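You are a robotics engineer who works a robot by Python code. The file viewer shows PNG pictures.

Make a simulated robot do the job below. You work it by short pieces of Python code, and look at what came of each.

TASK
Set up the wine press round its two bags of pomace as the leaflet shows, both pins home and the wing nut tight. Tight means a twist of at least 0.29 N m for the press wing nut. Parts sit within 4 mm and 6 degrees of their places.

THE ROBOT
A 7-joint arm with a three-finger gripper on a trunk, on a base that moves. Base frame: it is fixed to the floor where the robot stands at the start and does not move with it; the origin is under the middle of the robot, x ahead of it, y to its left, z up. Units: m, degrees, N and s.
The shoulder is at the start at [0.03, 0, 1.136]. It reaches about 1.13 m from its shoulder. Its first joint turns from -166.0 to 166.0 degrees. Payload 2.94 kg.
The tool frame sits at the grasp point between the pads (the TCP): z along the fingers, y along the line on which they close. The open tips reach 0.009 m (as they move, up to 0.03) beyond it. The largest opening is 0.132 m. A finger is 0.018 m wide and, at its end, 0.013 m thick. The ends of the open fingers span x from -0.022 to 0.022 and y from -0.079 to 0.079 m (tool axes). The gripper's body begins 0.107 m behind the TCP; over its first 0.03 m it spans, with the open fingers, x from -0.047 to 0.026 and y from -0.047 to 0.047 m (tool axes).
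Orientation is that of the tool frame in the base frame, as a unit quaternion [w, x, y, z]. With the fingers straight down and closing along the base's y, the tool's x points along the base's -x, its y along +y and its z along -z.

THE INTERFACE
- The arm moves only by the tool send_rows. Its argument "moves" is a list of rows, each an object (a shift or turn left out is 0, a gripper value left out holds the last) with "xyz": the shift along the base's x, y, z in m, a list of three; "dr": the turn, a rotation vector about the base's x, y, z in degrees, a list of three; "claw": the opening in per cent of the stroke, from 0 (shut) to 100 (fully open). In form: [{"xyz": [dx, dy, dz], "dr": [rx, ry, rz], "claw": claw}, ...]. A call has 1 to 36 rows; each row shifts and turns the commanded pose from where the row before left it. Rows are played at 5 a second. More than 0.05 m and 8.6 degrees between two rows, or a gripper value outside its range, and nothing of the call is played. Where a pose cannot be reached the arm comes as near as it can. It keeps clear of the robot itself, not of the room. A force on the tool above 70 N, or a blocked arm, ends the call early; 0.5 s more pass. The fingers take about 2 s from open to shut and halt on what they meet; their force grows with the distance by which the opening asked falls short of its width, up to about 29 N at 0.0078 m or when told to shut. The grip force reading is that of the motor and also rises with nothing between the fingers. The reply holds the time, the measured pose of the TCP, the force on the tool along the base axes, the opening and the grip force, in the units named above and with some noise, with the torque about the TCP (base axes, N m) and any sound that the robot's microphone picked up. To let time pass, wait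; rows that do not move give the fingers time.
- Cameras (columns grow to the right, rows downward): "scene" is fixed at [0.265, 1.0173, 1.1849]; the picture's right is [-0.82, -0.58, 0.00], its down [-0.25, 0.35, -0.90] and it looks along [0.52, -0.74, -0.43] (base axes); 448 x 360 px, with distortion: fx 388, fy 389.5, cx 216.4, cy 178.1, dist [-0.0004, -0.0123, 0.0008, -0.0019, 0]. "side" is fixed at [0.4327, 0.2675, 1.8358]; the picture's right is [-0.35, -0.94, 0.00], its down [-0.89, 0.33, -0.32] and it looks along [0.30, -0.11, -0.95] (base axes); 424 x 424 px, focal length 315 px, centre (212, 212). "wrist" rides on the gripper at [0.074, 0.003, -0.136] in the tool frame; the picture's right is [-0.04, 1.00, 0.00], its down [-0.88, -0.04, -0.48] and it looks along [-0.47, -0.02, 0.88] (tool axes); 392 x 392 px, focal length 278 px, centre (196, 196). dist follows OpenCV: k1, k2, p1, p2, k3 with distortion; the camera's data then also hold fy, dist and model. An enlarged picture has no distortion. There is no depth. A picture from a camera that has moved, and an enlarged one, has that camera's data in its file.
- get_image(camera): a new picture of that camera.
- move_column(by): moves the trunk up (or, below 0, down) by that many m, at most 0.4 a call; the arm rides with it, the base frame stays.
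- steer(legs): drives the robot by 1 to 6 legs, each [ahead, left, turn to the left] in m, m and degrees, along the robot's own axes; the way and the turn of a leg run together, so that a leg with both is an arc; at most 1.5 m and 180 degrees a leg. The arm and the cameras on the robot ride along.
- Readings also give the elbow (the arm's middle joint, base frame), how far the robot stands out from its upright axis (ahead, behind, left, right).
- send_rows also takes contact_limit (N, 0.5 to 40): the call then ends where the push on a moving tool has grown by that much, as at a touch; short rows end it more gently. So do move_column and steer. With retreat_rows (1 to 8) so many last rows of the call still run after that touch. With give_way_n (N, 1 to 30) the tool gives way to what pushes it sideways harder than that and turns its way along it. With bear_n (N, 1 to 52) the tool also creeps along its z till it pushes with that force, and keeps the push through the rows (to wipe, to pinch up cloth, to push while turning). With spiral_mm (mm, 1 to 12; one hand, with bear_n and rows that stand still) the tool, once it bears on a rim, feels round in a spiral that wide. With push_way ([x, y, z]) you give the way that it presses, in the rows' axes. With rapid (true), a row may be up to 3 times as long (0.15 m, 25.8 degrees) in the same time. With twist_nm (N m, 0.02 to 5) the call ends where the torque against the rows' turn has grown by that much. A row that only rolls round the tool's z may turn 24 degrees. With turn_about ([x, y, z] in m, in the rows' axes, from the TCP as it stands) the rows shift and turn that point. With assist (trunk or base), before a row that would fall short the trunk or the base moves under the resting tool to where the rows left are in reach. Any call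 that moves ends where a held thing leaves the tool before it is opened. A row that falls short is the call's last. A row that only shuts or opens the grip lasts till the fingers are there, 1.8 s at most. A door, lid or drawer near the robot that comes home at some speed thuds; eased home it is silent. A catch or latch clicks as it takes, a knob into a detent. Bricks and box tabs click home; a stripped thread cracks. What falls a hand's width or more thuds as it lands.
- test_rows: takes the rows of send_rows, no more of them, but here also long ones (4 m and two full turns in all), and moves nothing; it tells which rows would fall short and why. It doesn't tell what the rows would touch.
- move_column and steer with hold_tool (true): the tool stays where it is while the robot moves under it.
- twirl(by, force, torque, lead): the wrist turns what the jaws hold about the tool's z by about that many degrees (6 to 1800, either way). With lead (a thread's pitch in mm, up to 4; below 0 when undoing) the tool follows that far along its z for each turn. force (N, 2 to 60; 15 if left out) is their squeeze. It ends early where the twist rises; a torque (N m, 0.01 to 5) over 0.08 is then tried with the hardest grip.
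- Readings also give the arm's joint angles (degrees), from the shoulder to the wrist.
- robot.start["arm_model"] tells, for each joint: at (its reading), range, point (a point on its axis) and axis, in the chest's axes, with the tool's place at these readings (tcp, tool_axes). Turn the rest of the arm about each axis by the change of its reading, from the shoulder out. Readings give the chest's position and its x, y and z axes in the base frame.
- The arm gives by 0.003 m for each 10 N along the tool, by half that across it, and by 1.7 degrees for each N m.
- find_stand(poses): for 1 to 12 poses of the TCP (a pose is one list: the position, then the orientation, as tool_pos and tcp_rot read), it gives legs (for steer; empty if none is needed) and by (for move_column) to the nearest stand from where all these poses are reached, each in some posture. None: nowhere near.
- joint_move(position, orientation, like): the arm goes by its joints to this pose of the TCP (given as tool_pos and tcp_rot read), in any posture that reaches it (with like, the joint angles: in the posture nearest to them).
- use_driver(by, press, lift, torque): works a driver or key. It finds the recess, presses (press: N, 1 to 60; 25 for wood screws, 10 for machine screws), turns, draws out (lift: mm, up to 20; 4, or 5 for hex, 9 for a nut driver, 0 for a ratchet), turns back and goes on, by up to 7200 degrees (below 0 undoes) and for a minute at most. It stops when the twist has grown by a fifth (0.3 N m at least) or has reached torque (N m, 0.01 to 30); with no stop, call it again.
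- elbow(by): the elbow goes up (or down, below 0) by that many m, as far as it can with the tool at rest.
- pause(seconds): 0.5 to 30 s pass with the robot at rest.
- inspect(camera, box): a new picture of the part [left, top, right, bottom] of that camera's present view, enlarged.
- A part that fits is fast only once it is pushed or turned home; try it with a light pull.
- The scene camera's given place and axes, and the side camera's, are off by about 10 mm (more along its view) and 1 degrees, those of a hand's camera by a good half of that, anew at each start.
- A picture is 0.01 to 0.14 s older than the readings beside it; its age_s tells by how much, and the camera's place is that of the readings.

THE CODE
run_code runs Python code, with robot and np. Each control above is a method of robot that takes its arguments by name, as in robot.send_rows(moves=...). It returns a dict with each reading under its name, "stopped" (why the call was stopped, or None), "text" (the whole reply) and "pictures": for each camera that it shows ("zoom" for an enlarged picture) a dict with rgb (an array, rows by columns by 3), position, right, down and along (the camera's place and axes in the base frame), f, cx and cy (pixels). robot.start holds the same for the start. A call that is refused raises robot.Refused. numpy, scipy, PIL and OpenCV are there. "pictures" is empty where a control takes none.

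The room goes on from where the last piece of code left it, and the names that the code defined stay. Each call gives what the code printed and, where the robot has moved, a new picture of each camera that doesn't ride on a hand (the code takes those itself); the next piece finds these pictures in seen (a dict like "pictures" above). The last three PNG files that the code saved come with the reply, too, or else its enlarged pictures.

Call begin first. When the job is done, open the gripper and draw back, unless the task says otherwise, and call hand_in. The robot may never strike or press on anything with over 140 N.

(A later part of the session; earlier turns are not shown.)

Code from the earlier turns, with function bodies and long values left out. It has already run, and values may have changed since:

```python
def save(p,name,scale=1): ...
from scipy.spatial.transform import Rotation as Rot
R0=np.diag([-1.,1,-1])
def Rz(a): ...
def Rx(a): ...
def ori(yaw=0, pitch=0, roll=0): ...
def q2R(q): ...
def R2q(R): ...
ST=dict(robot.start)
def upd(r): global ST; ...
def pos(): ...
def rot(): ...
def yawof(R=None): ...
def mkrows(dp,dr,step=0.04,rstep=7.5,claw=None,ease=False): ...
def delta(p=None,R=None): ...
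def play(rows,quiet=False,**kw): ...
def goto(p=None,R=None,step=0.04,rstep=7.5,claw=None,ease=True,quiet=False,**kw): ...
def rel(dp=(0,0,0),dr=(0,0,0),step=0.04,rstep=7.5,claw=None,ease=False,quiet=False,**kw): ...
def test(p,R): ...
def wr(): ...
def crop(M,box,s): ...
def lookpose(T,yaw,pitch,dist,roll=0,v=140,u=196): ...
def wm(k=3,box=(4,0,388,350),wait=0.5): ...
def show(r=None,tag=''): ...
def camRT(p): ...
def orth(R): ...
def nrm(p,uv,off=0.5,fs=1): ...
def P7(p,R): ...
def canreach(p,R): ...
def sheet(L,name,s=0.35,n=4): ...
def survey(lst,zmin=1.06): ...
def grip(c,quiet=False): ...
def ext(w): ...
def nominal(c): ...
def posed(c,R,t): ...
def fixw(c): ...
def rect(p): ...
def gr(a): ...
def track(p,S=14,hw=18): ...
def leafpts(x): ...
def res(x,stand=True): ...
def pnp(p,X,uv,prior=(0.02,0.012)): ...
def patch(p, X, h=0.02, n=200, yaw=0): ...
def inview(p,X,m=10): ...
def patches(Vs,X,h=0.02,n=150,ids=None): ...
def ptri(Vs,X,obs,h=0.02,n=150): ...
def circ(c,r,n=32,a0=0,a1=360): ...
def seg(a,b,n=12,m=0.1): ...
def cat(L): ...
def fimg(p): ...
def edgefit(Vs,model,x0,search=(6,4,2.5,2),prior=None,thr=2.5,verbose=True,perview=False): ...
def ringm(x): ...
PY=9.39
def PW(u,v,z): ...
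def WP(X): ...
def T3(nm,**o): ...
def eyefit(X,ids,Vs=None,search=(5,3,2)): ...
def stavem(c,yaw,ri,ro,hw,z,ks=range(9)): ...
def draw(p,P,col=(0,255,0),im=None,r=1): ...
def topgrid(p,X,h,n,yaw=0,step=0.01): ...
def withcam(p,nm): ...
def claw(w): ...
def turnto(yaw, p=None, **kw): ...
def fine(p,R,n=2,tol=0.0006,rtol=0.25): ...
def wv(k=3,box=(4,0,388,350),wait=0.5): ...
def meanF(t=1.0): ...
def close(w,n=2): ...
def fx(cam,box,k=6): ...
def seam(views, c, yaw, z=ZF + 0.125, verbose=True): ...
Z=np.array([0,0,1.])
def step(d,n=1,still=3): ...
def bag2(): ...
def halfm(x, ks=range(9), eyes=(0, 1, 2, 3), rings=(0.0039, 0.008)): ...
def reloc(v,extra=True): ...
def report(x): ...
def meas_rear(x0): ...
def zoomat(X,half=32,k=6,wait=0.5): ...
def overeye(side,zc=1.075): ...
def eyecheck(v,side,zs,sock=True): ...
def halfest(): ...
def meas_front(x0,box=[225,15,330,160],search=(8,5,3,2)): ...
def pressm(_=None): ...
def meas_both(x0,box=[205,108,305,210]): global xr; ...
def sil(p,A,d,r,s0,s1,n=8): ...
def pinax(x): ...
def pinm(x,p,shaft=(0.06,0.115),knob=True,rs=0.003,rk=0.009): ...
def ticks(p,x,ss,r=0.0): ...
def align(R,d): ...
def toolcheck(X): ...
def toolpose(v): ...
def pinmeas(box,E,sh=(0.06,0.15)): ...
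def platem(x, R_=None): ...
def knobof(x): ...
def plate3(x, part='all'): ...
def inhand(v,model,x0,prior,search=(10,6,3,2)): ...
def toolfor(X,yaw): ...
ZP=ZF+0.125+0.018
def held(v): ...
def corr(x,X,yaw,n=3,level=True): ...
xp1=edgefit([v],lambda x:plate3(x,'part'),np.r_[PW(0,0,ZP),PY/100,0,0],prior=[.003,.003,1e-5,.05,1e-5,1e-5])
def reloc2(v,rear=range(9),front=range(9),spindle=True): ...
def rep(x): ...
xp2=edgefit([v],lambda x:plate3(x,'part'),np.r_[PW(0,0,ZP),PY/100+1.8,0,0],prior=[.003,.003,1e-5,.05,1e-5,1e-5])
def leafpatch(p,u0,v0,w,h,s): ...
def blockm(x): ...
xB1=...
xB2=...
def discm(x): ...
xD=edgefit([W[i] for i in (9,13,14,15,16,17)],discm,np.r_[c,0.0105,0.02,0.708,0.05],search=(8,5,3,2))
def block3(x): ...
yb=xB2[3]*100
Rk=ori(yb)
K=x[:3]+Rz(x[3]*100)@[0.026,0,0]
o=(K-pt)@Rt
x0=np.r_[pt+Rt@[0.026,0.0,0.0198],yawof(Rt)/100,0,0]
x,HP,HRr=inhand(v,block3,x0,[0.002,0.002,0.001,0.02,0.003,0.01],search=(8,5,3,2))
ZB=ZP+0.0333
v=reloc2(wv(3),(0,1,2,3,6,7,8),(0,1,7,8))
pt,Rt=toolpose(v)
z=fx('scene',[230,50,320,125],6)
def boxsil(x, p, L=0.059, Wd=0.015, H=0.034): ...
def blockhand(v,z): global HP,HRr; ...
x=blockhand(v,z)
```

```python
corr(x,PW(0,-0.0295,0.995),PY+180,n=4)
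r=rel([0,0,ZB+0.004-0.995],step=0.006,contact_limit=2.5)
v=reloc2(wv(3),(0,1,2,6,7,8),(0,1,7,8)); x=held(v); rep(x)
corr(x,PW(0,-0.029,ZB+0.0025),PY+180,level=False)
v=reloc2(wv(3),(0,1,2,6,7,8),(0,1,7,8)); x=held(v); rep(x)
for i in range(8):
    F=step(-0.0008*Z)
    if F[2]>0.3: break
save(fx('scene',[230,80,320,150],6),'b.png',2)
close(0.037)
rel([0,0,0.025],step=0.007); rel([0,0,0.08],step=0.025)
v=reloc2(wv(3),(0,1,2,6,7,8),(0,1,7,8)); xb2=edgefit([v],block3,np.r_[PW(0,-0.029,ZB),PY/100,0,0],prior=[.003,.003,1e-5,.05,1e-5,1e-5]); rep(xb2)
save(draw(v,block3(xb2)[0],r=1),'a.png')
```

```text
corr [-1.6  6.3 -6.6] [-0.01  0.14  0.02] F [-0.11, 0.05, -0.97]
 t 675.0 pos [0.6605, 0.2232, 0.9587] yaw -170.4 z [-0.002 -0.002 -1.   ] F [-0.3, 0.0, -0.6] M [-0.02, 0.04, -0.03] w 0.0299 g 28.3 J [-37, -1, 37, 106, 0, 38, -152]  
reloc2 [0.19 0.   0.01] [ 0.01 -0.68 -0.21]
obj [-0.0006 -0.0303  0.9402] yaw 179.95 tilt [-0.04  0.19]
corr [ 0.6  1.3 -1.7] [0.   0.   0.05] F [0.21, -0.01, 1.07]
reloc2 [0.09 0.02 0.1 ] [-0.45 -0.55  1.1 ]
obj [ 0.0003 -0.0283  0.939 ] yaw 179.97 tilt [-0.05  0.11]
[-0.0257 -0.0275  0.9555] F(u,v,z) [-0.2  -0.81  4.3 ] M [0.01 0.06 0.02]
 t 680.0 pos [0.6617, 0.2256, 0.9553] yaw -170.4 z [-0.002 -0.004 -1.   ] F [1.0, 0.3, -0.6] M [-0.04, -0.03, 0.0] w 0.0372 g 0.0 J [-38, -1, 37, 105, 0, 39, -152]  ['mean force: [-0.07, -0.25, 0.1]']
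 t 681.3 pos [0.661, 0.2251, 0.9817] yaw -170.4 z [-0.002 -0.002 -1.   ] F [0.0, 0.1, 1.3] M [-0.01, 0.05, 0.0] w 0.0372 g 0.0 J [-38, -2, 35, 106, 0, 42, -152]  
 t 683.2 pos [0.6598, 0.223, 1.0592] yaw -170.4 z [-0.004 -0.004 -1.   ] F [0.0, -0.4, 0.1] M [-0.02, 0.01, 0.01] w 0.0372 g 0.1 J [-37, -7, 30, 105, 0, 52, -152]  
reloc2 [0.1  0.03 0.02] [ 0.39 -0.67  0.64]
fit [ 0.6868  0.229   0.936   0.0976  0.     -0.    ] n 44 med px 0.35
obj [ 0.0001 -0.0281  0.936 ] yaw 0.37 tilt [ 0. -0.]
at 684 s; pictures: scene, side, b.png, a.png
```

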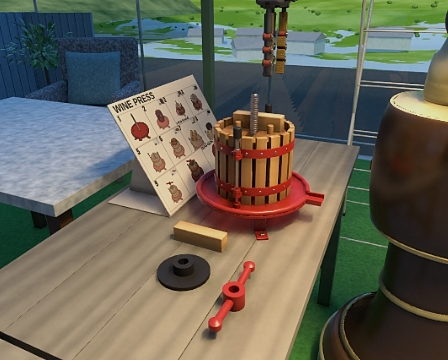

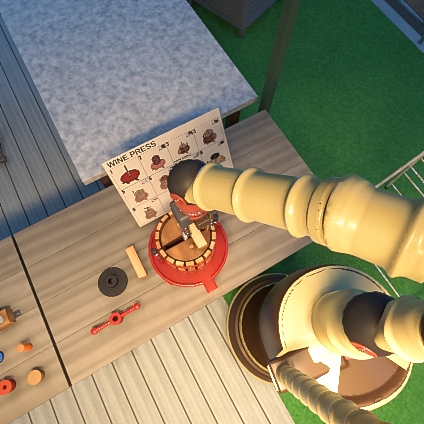

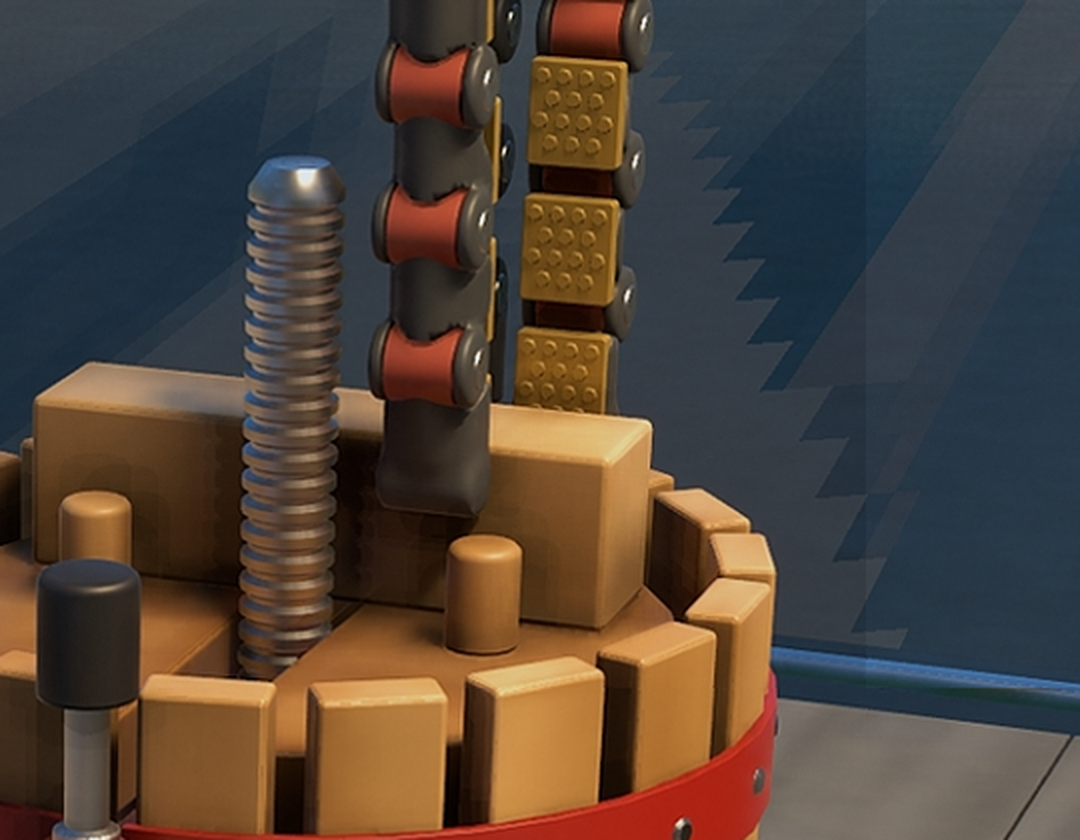

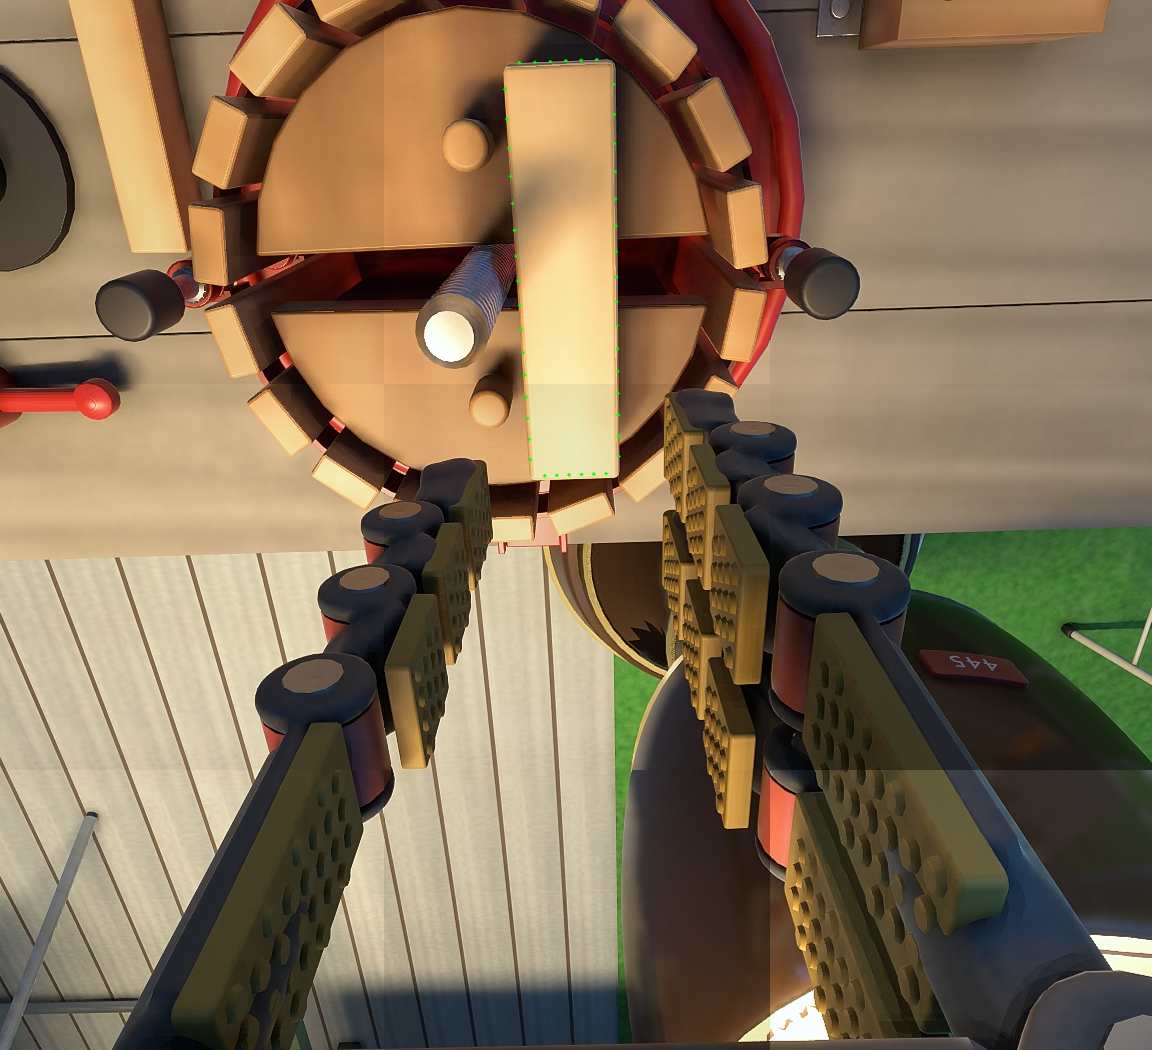

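```python
rel([0,0,0.05],quiet=True)
turnto(PY+30,PW(0.02,-0.05,1.11))
r=upd(robot.steer(legs=[[-0.103,0.335,0.5]])); print(r['robot x, y, heading'],r['stopped'])
yb=xB1[3]*100; Rk=ori(yb); K=xB1[:3]+Rz(yb)@[0.026,0,0]
goto([K[0],K[1]+0.02,1.0],Rk,claw=claw(0.05),quiet=True)
goto([K[0],K[1],0.79],Rk,step=0.025)
v,pt,Rt=toolcheck(K); x=edgefit([v],block3,np.r_[xB1[:4],0,0],prior=[.003,.003,1e-5,.05,1e-5,1e-5]); save(draw(v,block3(x)[0],r=1),'a.png'); print(x-np.r_[xB1[:4],0,0])
```

```text
t 689.4 pos [0.71, 0.21, 1.1103] yaw 39.6 z [-0.001  0.002 -1.   ] F [0.3, 0.4, 0.2] M [0.01, -0.01, 0.05] w 0.0372 g 0.1 J [-32, -4, 26, 99, 0, 59, -7]  
[0.1657, 0.2773, 0.3] None
 t 698.4 pos [0.7278, 0.4511, 0.7902] yaw 8.1 z [-0.002 -0.    -1.   ] F [-0.4, -0.4, 0.7] M [0.01, -0.04, -0.03] w 0.0504 g 0.0 J [-15, 26, 39, 85, 2, 30, 5]  
in tool frame mm [-0.5  0.  56.9]
fit [ 0.7017  0.4487  0.7331  0.0785  0.     -0.    ] n 50 med px 0.24
[-0.0009  0.0004  0.     -0.0016  0.     -0.    ]
at 699 s; pictures: scene, side, a.png
```

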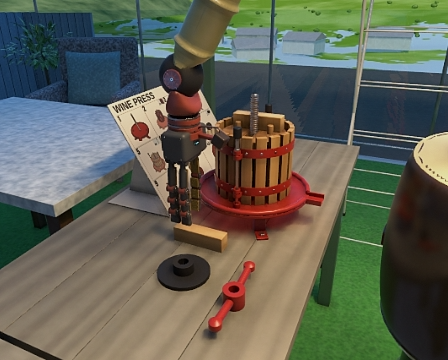

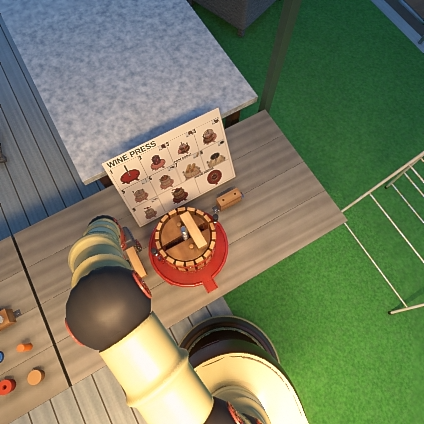

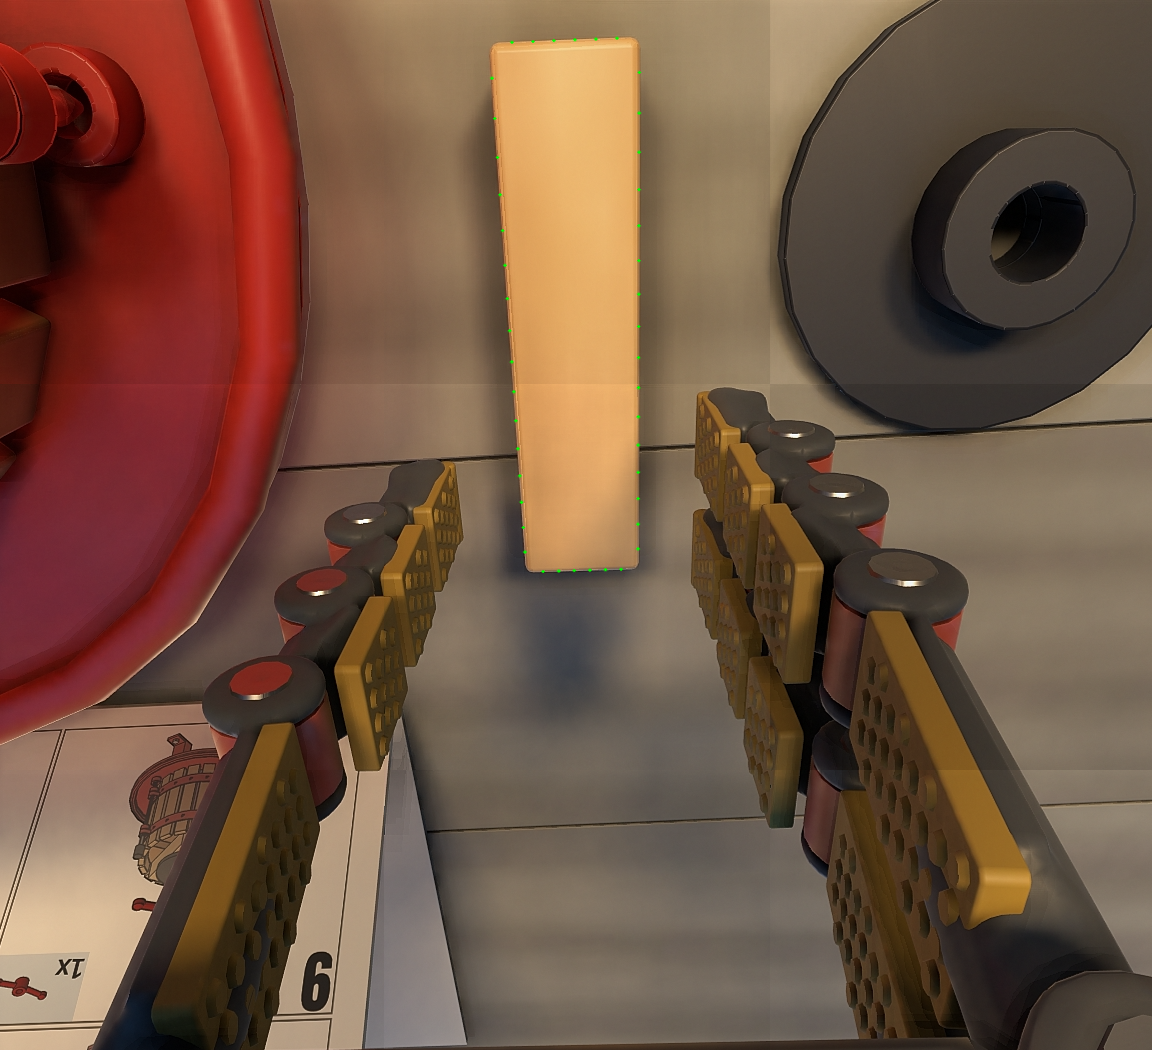

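```python
K=x[:3]+Rz(x[3]*100)@[0.026,0,0]; o=(K-pt)@Rt
close(0.044,0)
rel(Rt@(o-[0,0,0.0198]),dr=[0,0,x[3]*100-yawof(Rt)],step=0.01,ease=True)
close(0.034,1); close(0.0); print(meanF(0.5),ST['moment'])
rel([0,0,0.03],step=0.008); print(meanF(0.5),ST['moment'])
goto([pos()[0],pos()[1]+0.005,1.03],ori(PY),step=0.035,quiet=True)
goto(PW(0.026,0.036,1.025),ori(PY),step=0.025)
v=reloc(wv(3)); z=fx('scene',[205,50,295,125],6)
x=blockhand(v,z)
```

```text
t 699.7 pos [0.7275, 0.4508, 0.7901] yaw 8.1 z [ 0.002 -0.004 -1.   ] F [-0.2, 0.1, 0.0] M [-0.03, 0.0, 0.01] w 0.044 g 0.0 J [-15, 26, 39, 85, 2, 30, 6]  ['mean force: [0.23, -0.48, -0.1]']
 t 702.0 pos [0.7259, 0.4532, 0.7538] yaw 7.7 z [ 0.004 -0.006 -1.   ] F [0.1, -0.4, 0.4] M [0.03, -0.02, 0.0] w 0.0446 g 0.1 J [-16, 30, 40, 84, 2, 26, 7]  
 t 703.4 pos [0.7259, 0.4532, 0.7536] yaw 7.6 z [ 0.004 -0.004 -1.   ] F [-0.7, -0.1, 0.5] M [0.01, -0.06, 0.01] w 0.0343 g 0.1 J [-16, 30, 40, 84, 2, 26, 6]  ['mean force: [0.04, 0.12, -0.07]']
 t 704.8 pos [0.7265, 0.4532, 0.7531] yaw 7.6 z [ 0.004 -0.004 -1.   ] F [0.1, 1.0, 0.4] M [0.05, 0.0, 0.02] w 0.0299 g 29.0 J [-16, 30, 40, 84, 2, 26, 7]  ['mean force: [-0.32, 0.08, 0.07]']
[-0.46  0.12  0.13] [0.04, 0.05, 0.02]
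 t 706.6 pos [0.726, 0.4527, 0.7838] yaw 7.5 z [ 0.008 -0.005 -1.   ] F [-0.7, 1.1, -0.6] M [0.01, -0.02, 0.0] w 0.0299 g 28.7 J [-16, 26, 39, 86, 2, 28, 7]  
[-0.3  -0.26 -0.88] [-0.05, -0.01, -0.02]
 t 712.8 pos [0.7056, 0.2974, 1.0228] yaw 9.4 z [-0.002  0.002 -1.   ] F [-0.7, -0.2, -1.4] M [0.03, -0.03, 0.03] w 0.0299 g 29.1 J [1, 4, 30, 96, 2, 50, -11]  
reloc 58 [ 0.04 -0.02 -0.01] [ 0.05 -0.15  0.4 ]
fit [ 0.6812  0.2932  1.0038  0.0941 -0.0361  0.0046] n 94 med px 0.48
[0.0245 0.0001 0.0196] [-2.2344  0.1498 -0.0019]
obj [0.0051 0.0362 1.0038] yaw 0.02 tilt [-2.07  0.26]
at 713 s; pictures: scene, side, a.png, b.png
```

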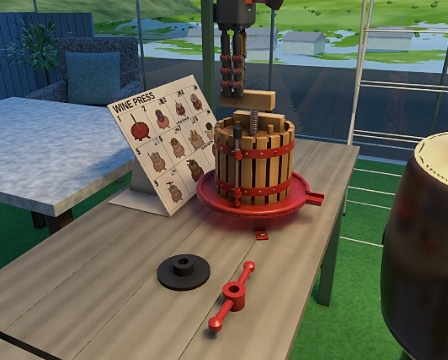

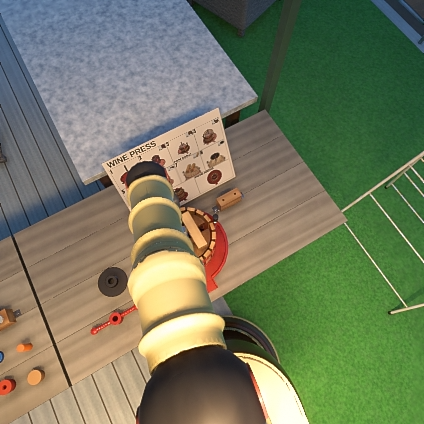

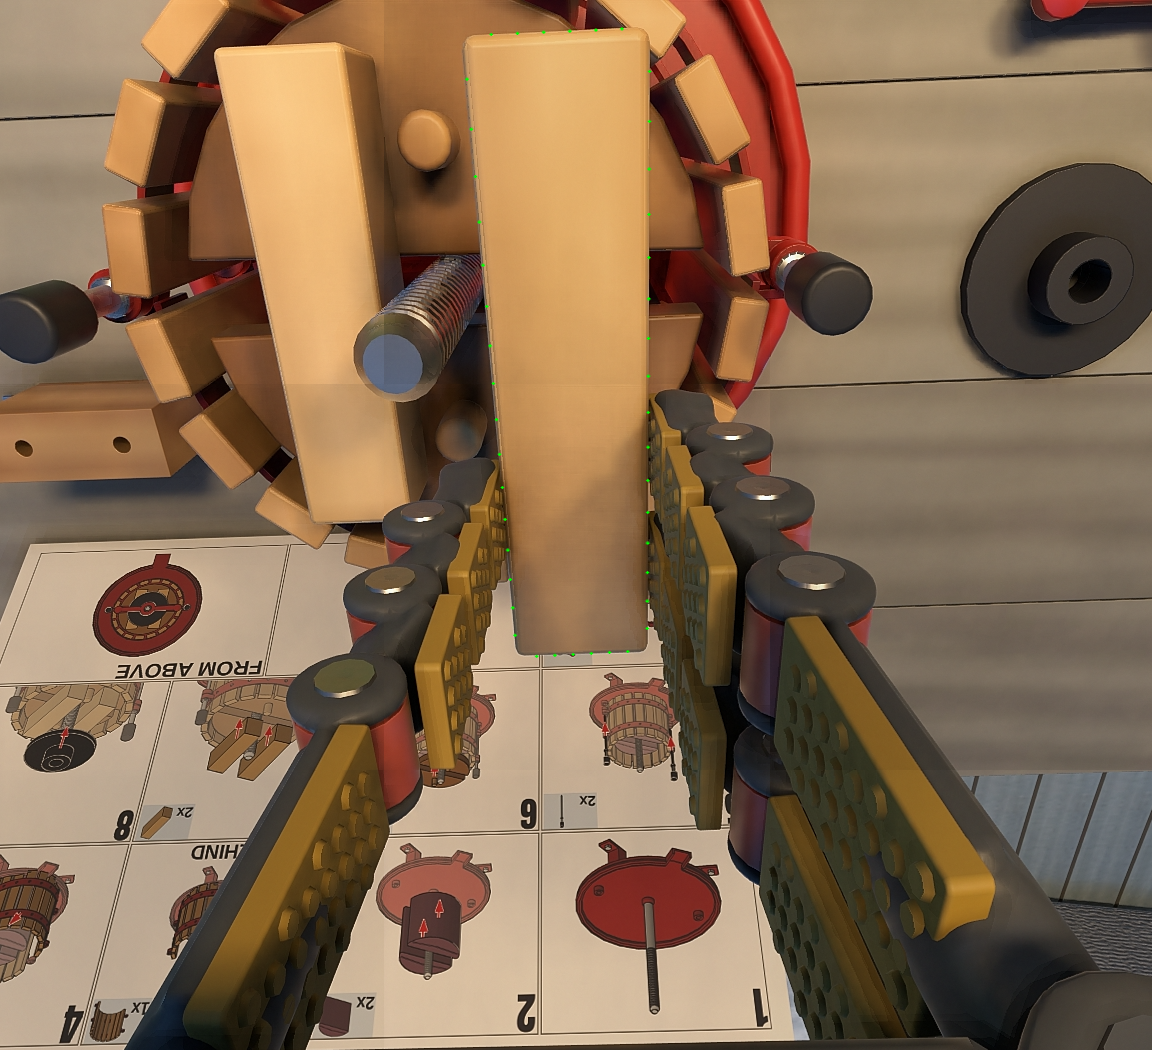

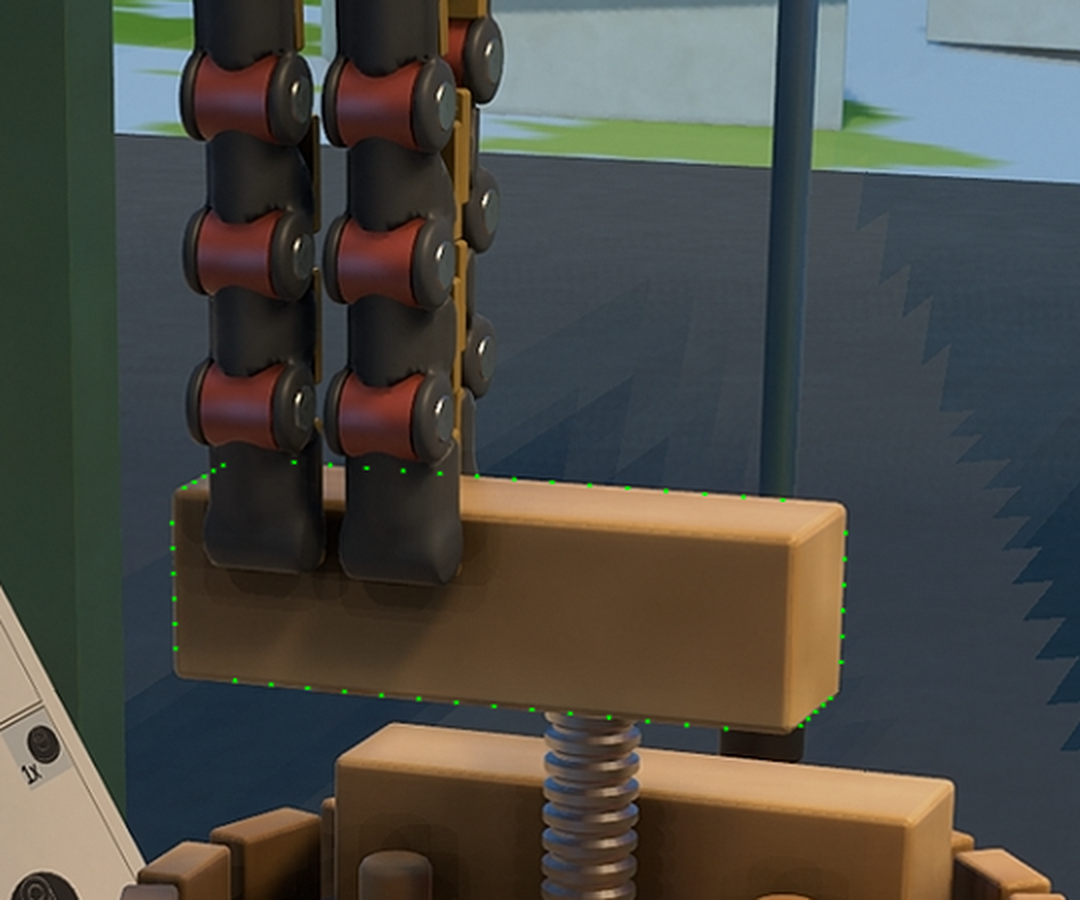

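```python
HRr=R0.copy(); x=held(v); rep(x)
corr(x,PW(0.001,0.0298,0.997),PY,n=4)
v=reloc(wv(3)); x=held(v); rep(x)
corr(x,PW(0.001,0.0298,0.99),PY,n=3,level=False)
r=rel([0,0,ZB+0.006-0.99],step=0.006,contact_limit=2.5)
v=reloc(wv(3)); x=held(v); rep(x)
corr(x,PW(0.0003,0.029,ZB+0.0035),PY,level=False)
v=reloc(wv(3)); x=held(v); rep(x)
for i in range(8):
    F=step(-0.0008*Z)
    if F[2]>0.3: break
save(fx('scene',[205,80,305,150],6),'b.png',2)
close(0.037)
rel([0,0,0.025],step=0.007); rel([0,0,0.08],step=0.025)
goto(PW(0.04,0,1.07),ori(PY),claw=100)
v=reloc(wv(3))
xb1=edgefit([v],block3,np.r_[PW(0,0.029,ZB),PY/100,0,0],prior=[.003,.003,1e-5,.05,1e-5,1e-5]); rep(xb1)
xb2=edgefit([v],block3,np.r_[PW(0,-0.029,ZB),PY/100,0,0],prior=[.003,.003,1e-5,.05,1e-5,1e-5]); rep(xb2)
save(draw(v,np.vstack([block3(xb1)[0],block3(xb2)[0],plate3(xp1)[0],plate3(xp2)[0]]),r=1),'a.png')
```

```text
obj [0.0051 0.0362 1.0038] yaw 0.02 tilt [0.17 0.11]
corr [-4.1 -6.3 -6.7] [-0.15 -0.14 -0.02] F [0.28, -0.4, -0.98]
reloc 60 [ 0.05  0.02 -0.02] [-0.27 -0.05  0.23]
obj [0.0005 0.0299 0.9973] yaw 0.03 tilt [0.19 0.11]
corr [ 0.5 -0.1 -7.3] [ 0.    0.   -0.03] F [0.06, -0.05, -0.94]
 t 718.9 pos [0.7015, 0.2897, 0.9631] yaw 9.4 z [ 0.  0. -1.] F [-0.6, 0.5, 0.5] M [-0.02, -0.02, -0.05] w 0.0299 g 28.3 J [2, 7, 34, 97, 2, 43, -12]  
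reloc 46 [ 0.05 -0.01 -0.05] [ 0.29 -0.23 -0.16]
obj [0.0015 0.0301 0.9427] yaw 0.05 tilt [0.1  0.02]
corr [-1.2 -1.1 -3.2] [ 0.    0.   -0.05] F [0.01, 0.19, -0.61]
reloc 48 [ 0.07 -0.03  0.  ] [ 0.56 -0.43 -0.52]
obj [0.0005 0.0286 0.9394] yaw 0.02 tilt [0.09 0.02]
[0.0242 0.028  0.9584] F(u,v,z) [-0.08 -0.41  0.29] M [ 0.05 -0.06  0.02]
[0.0241 0.0277 0.9584] F(u,v,z) [0.14 0.89 1.03] M [ 0.02 -0.08  0.02]
 t 724.4 pos [0.7021, 0.2891, 0.9576] yaw 9.4 z [ 0.004  0.    -1.   ] F [-0.2, 0.0, -0.2] M [0.02, -0.01, -0.01] w 0.0372 g 0.0 J [2, 7, 34, 97, 2, 42, -12]  ['mean force: [-0.05, -0.17, 1.09]']
 t 725.6 pos [0.7035, 0.289, 0.9825] yaw 9.5 z [ 0.006  0.    -1.   ] F [-0.4, 0.4, 0.0] M [0.02, 0.0, 0.0] w 0.0372 g 0.0 J [2, 6, 33, 97, 2, 45, -12]  
 t 726.8 pos [0.6996, 0.2892, 1.0618] yaw 9.5 z [ 0.006  0.    -1.   ] F [0.4, 0.3, -0.6] M [0.05, -0.04, 0.02] w 0.0372 g 0.1 J [2, 2, 28, 96, 1, 54, -12]  
 t 728.6 pos [0.7221, 0.2621, 1.0695] yaw 9.5 z [-0.006 -0.    -1.   ] F [0.0, -0.3, -0.4] M [-0.02, -0.01, -0.02] w 0.1321 g 0.1 J [5, 5, 27, 92, 1, 57, -15]  
reloc 114 [ 0.03 -0.04  0.01] [0.75 0.19 0.75]
fit [0.6786 0.2852 0.936  0.096  0.     0.    ] n 47 med px 0.24
obj [0.0012 0.0287 0.936 ] yaw 0.21 tilt [0. 0.]
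fit [ 0.6859  0.2286  0.936   0.0945 -0.     -0.    ] n 44 med px 0.24
obj [-0.0008 -0.0283  0.936 ] yaw 0.06 tilt [-0. -0.]
at 729 s; pictures: scene, side, b.png, a.png
```

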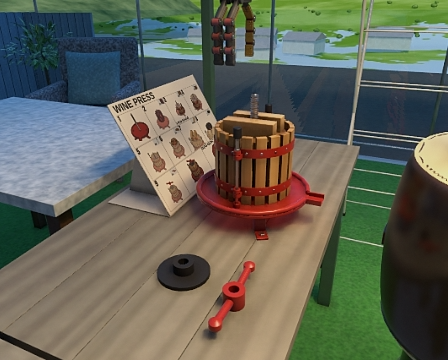

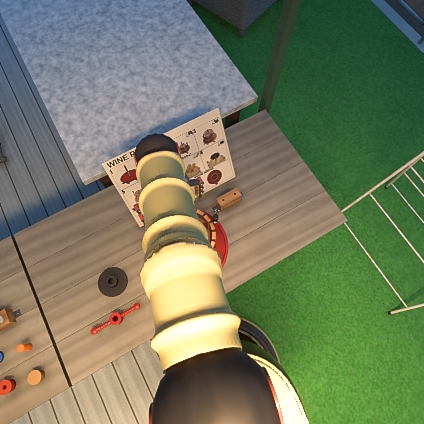

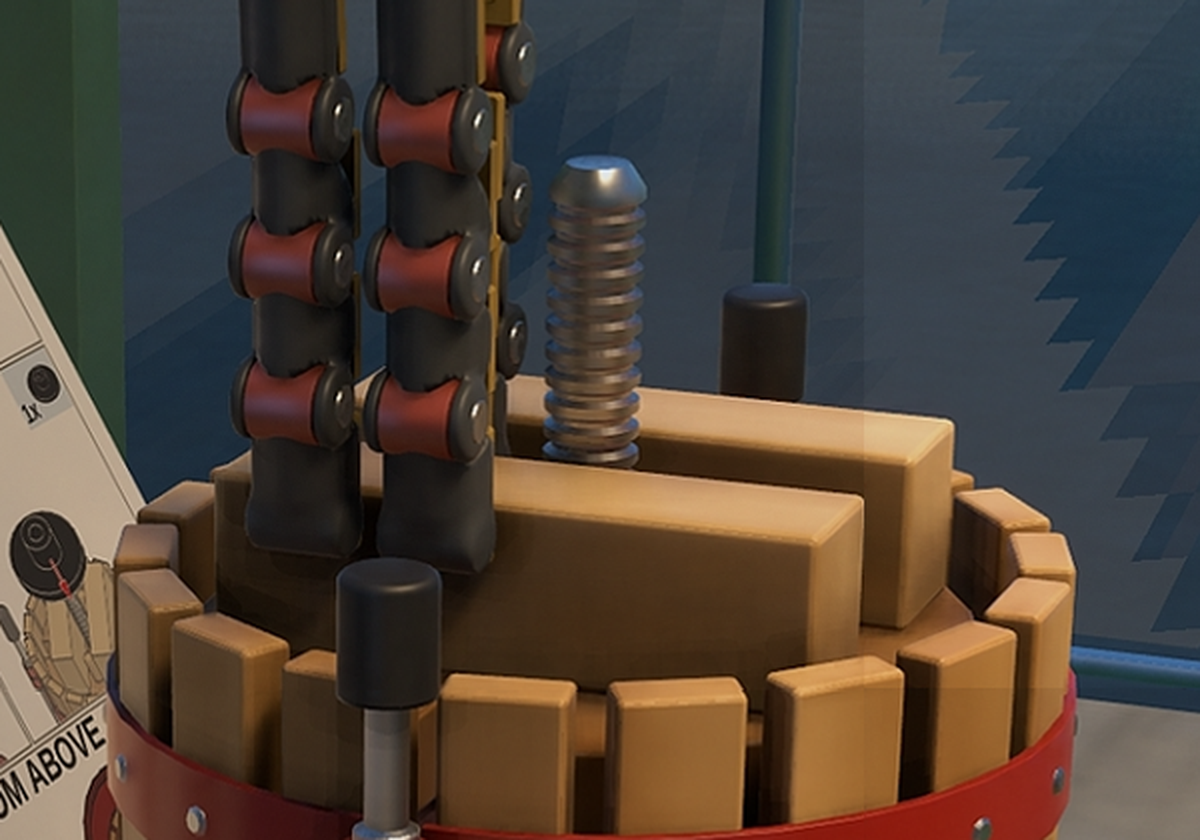

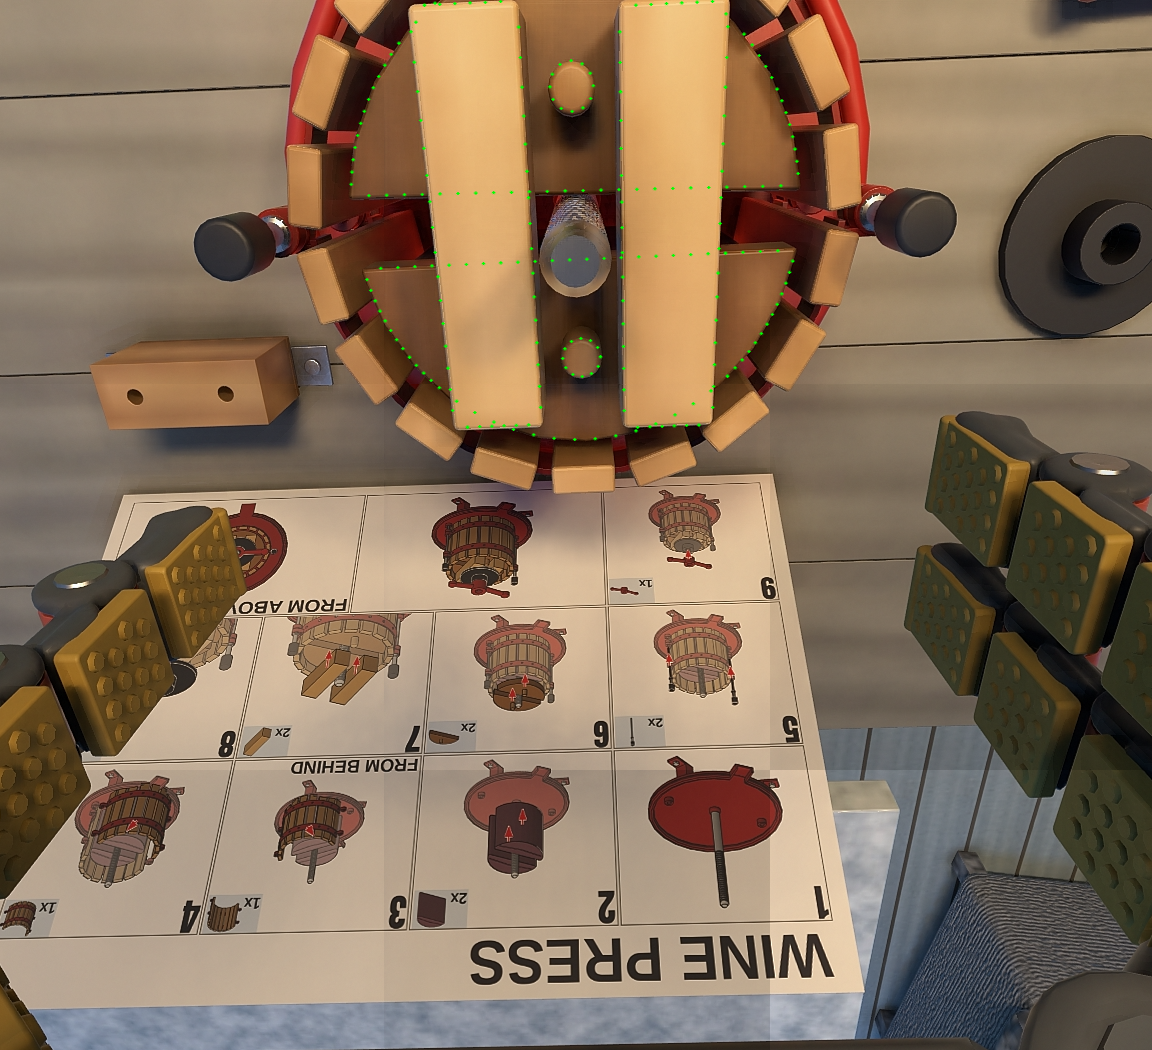

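```python
K=xD[:3].copy(); Rk=ori(PY)
goto([K[0],K[1]-0.03,1.05],Rk,claw=claw(0.06),quiet=True)
goto([K[0],K[1],0.785],Rk,step=0.03)
def disc3(x,flange=True):
    L=[circ([0,0,0],0.0104),circ([0,0,0],0.0203)]
    if flange: L.append(circ([0,0,-0.0192],0.0516,48))
    P,T_=cat(L); R=Rz(x[3]*100)@Rot.from_rotvec([x[4],x[5],0]).as_matrix(); return P@R.T+x[:3],T_@R.T
v,pt,Rt=toolcheck(K); x=edgefit([v],disc3,np.r_[K,PY/100,0,0],prior=[.003,.003,1e-5,1e-5,1e-5,1e-5]); print(x[:3]-K)
o=(x[:3]-pt)@Rt
rel(Rt@(o-[0,0.0002,0.0145]),step=0.01,ease=True)
close(0.045,1); close(0.0); print(meanF(0.5),ST['moment'])
rel([0,0,0.03],step=0.008); print(meanF(1),ST['moment'])
v=wv(3); pt,Rt=toolpose(v)
x,HP,HRr=inhand(v,disc3,np.r_[pt+Rt@[0,0.0002,0.0145],yawof(Rt)/100,0,0],[0.002,0.002,0.001,1e-5,0.005,0.005],search=(8,5,3,2)); print(HP,Rot.from_matrix(R0@HRr).as_rotvec(degrees=True))
save(draw(v,disc3(x)[0],r=1),'a.png'); z=fx('scene',[140,215,225,290],6); save(draw(z,disc3(x)[0],r=0.6),'b.png',2)
```

```text
t 734.5 pos [0.6703, 0.549, 0.7846] yaw 9.4 z [ 0.  0. -1.] F [0.5, 1.0, -0.5] M [-0.01, -0.03, -0.01] w 0.0599 g 0.1 J [-27, 25, 40, 88, 3, 28, 15]  
in tool frame mm [ 2.   0.4 57.6]
fit [ 0.6689  0.5491  0.7268  0.0939 -0.     -0.    ] n 110 med px 0.45
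[-0.0001  0.0004  0.    ]
 t 736.8 pos [0.6702, 0.5489, 0.741] yaw 9.4 z [ 0.002 -0.002 -1.   ] F [0.5, 0.2, 0.6] M [0.02, -0.01, -0.02] w 0.0599 g 0.1 J [-27, 29, 42, 85, 3, 24, 15]  
 t 737.8 pos [0.6705, 0.5485, 0.7411] yaw 9.3 z [ 0.002 -0.002 -1.   ] F [0.3, 0.9, 0.6] M [-0.01, 0.04, -0.01] w 0.0449 g 0.0 J [-27, 29, 42, 85, 2, 24, 16]  ['mean force: [0.1, 0.1, 0.15]']
 t 739.2 pos [0.6702, 0.5488, 0.7406] yaw 9.2 z [ 0.004  0.    -1.   ] F [-0.5, 1.7, -0.6] M [0.09, 0.02, -0.04] w 0.0409 g 28.2 J [-27, 29, 42, 85, 2, 24, 16]  ['mean force: [0.05, 0.21, -0.17]']
[-1.2   0.48  0.  ] [0.13, 0.07, 0.05]
 t 741.0 pos [0.6682, 0.5478, 0.77] yaw 9.2 z [-0.004 -0.004 -1.   ] F [-0.5, -0.1, -6.1] M [0.02, 0.02, 0.01] w 0.0409 g 27.6 J [-27, 26, 41, 87, 2, 26, 16]  
[-0.01  0.03 -6.  ] [0.02, 0.0, 0.0]
fit [ 0.6685  0.5477  0.757   0.0917 -0.0005  0.0113] n 111 med px 0.46
[0.0007 0.0004 0.0143] [0.1663 0.4025 0.0015]
at 742 s; pictures: scene, side, a.png, b.png
```

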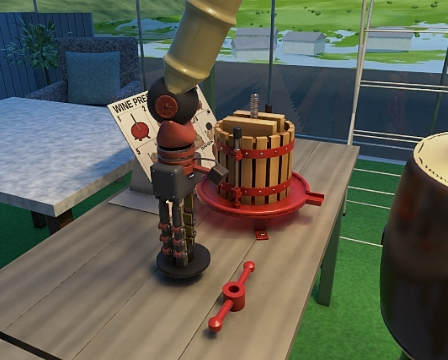

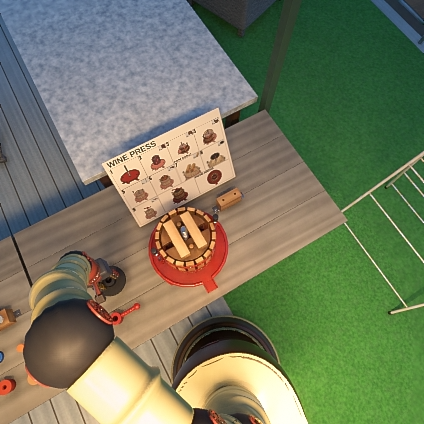

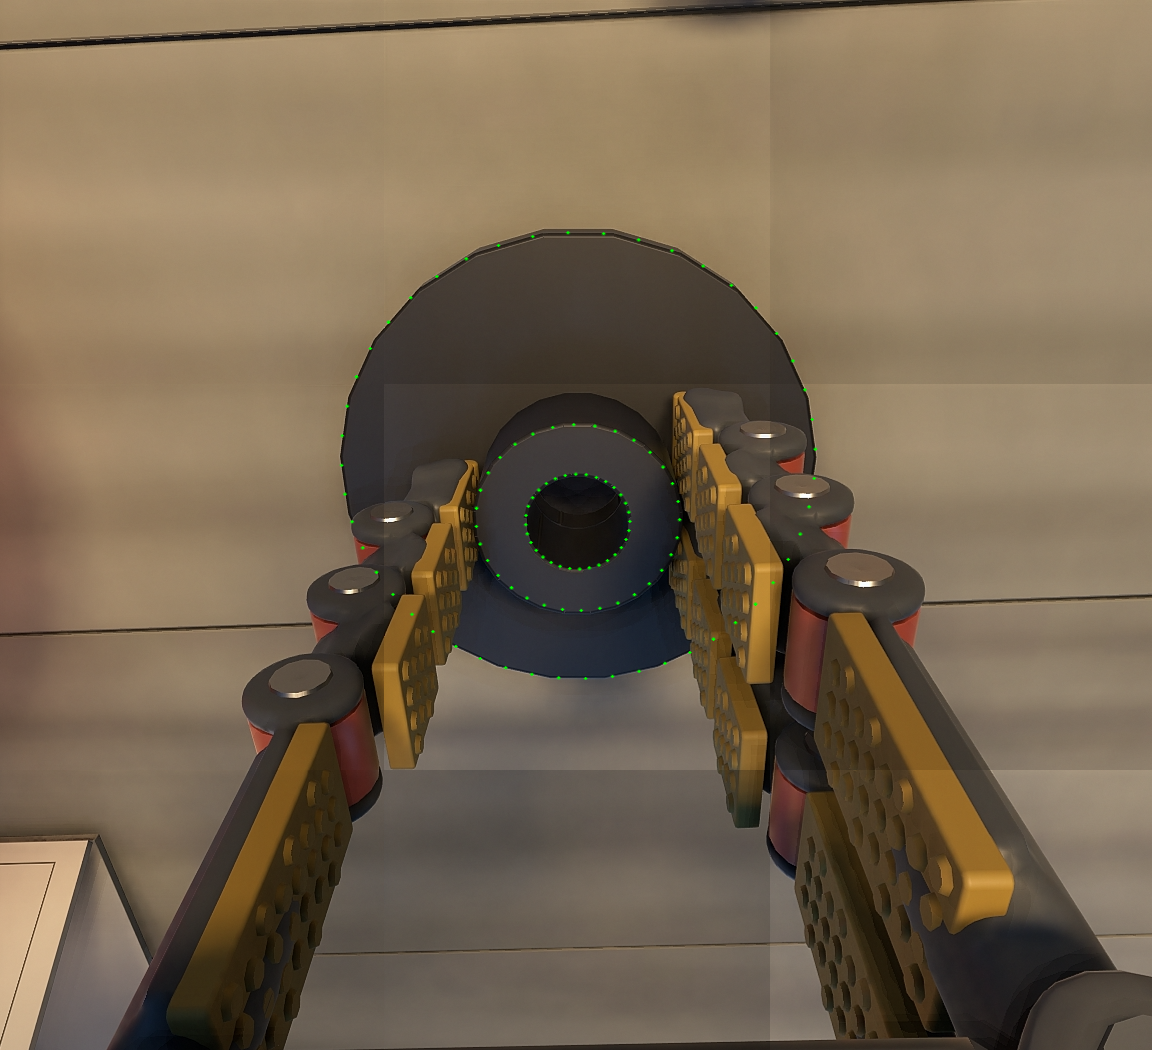

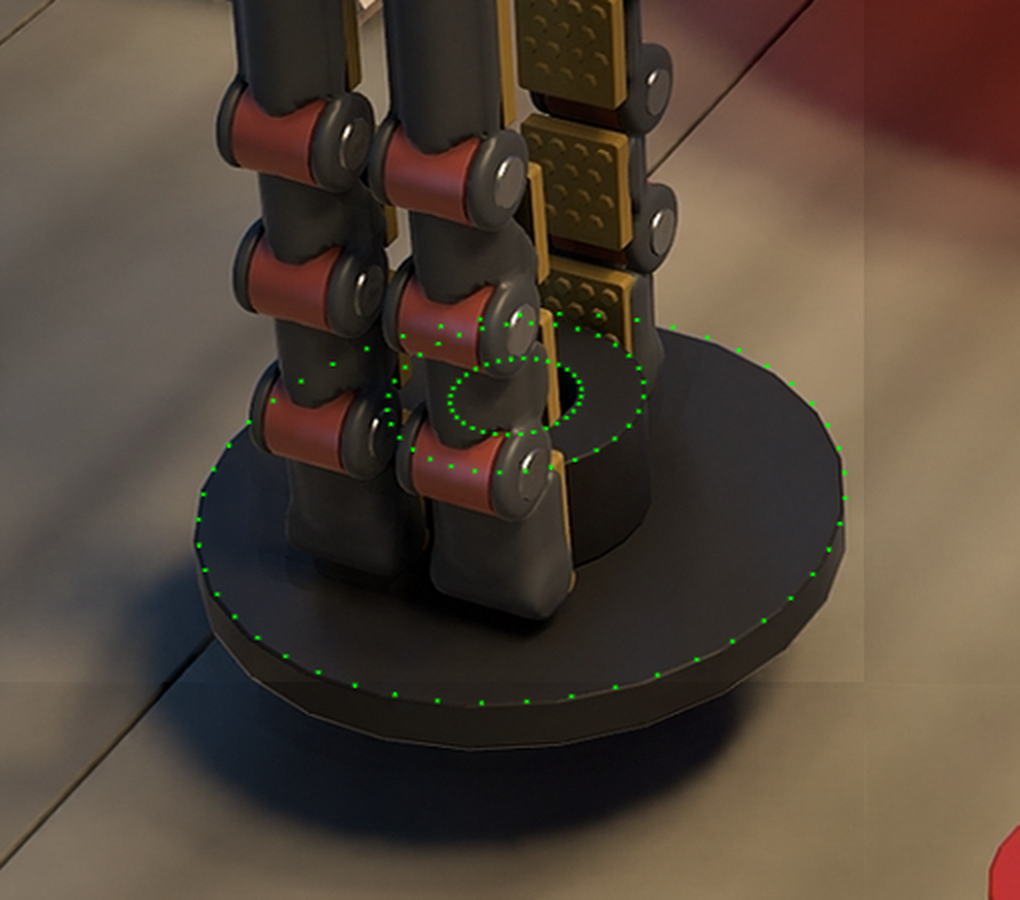

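```python
HRr=R0.copy()
goto([pos()[0],pos()[1],1.06],ori(PY),step=0.03,quiet=True)
goto(*toolfor(PW(0,0,1.046),PY),step=0.025)
goto(*toolfor(PW(0,0,1.027),PY),step=0.008)
v=reloc(wv(3)); x=held(v); rep(x)
corr(x,PW(0,0,1.024),PY)
v=reloc(wv(3)); x=held(v); rep(x)
z=fx('scene',[215,45,300,125],6); save(draw(z,disc3(x)[0],r=0.6),'b.png',2); save(draw(v,disc3(x)[0],r=1),'a.png')
```

```text
t 748.8 pos [0.6845, 0.257, 1.0611] yaw 9.4 z [ 0.006  0.004 -1.   ] F [-0.5, -0.3, -5.9] M [0.0, 0.02, -0.03] w 0.0409 g 27.7 J [6, 0, 29, 98, 2, 53, -16]  
 t 750.2 pos [0.6821, 0.2566, 1.0408] yaw 9.4 z [ 0.004  0.002 -1.   ] F [-0.8, -0.4, -6.8] M [-0.02, 0.02, 0.01] w 0.0409 g 28.0 J [6, 0, 30, 99, 2, 51, -16]  
reloc 62 [-0.08  0.05  0.04] [ 0.04 -0.67 -0.15]
obj [-0.0001  0.0002  1.027 ] yaw 0.10 tilt [ 0.1  -0.27]
corr [ 0.2 -0.2 -3. ] [-0.14  0.25 -0.1 ] F [-0.23, -0.04, -6.14]
reloc 63 [-0.01  0.01  0.01] [ 0.01 -0.23 -0.18]
obj [0.0003 0.0006 1.0239] yaw 0.11 tilt [0.26 0.35]
at 753 s; pictures: scene, side, b.png, a.png
```

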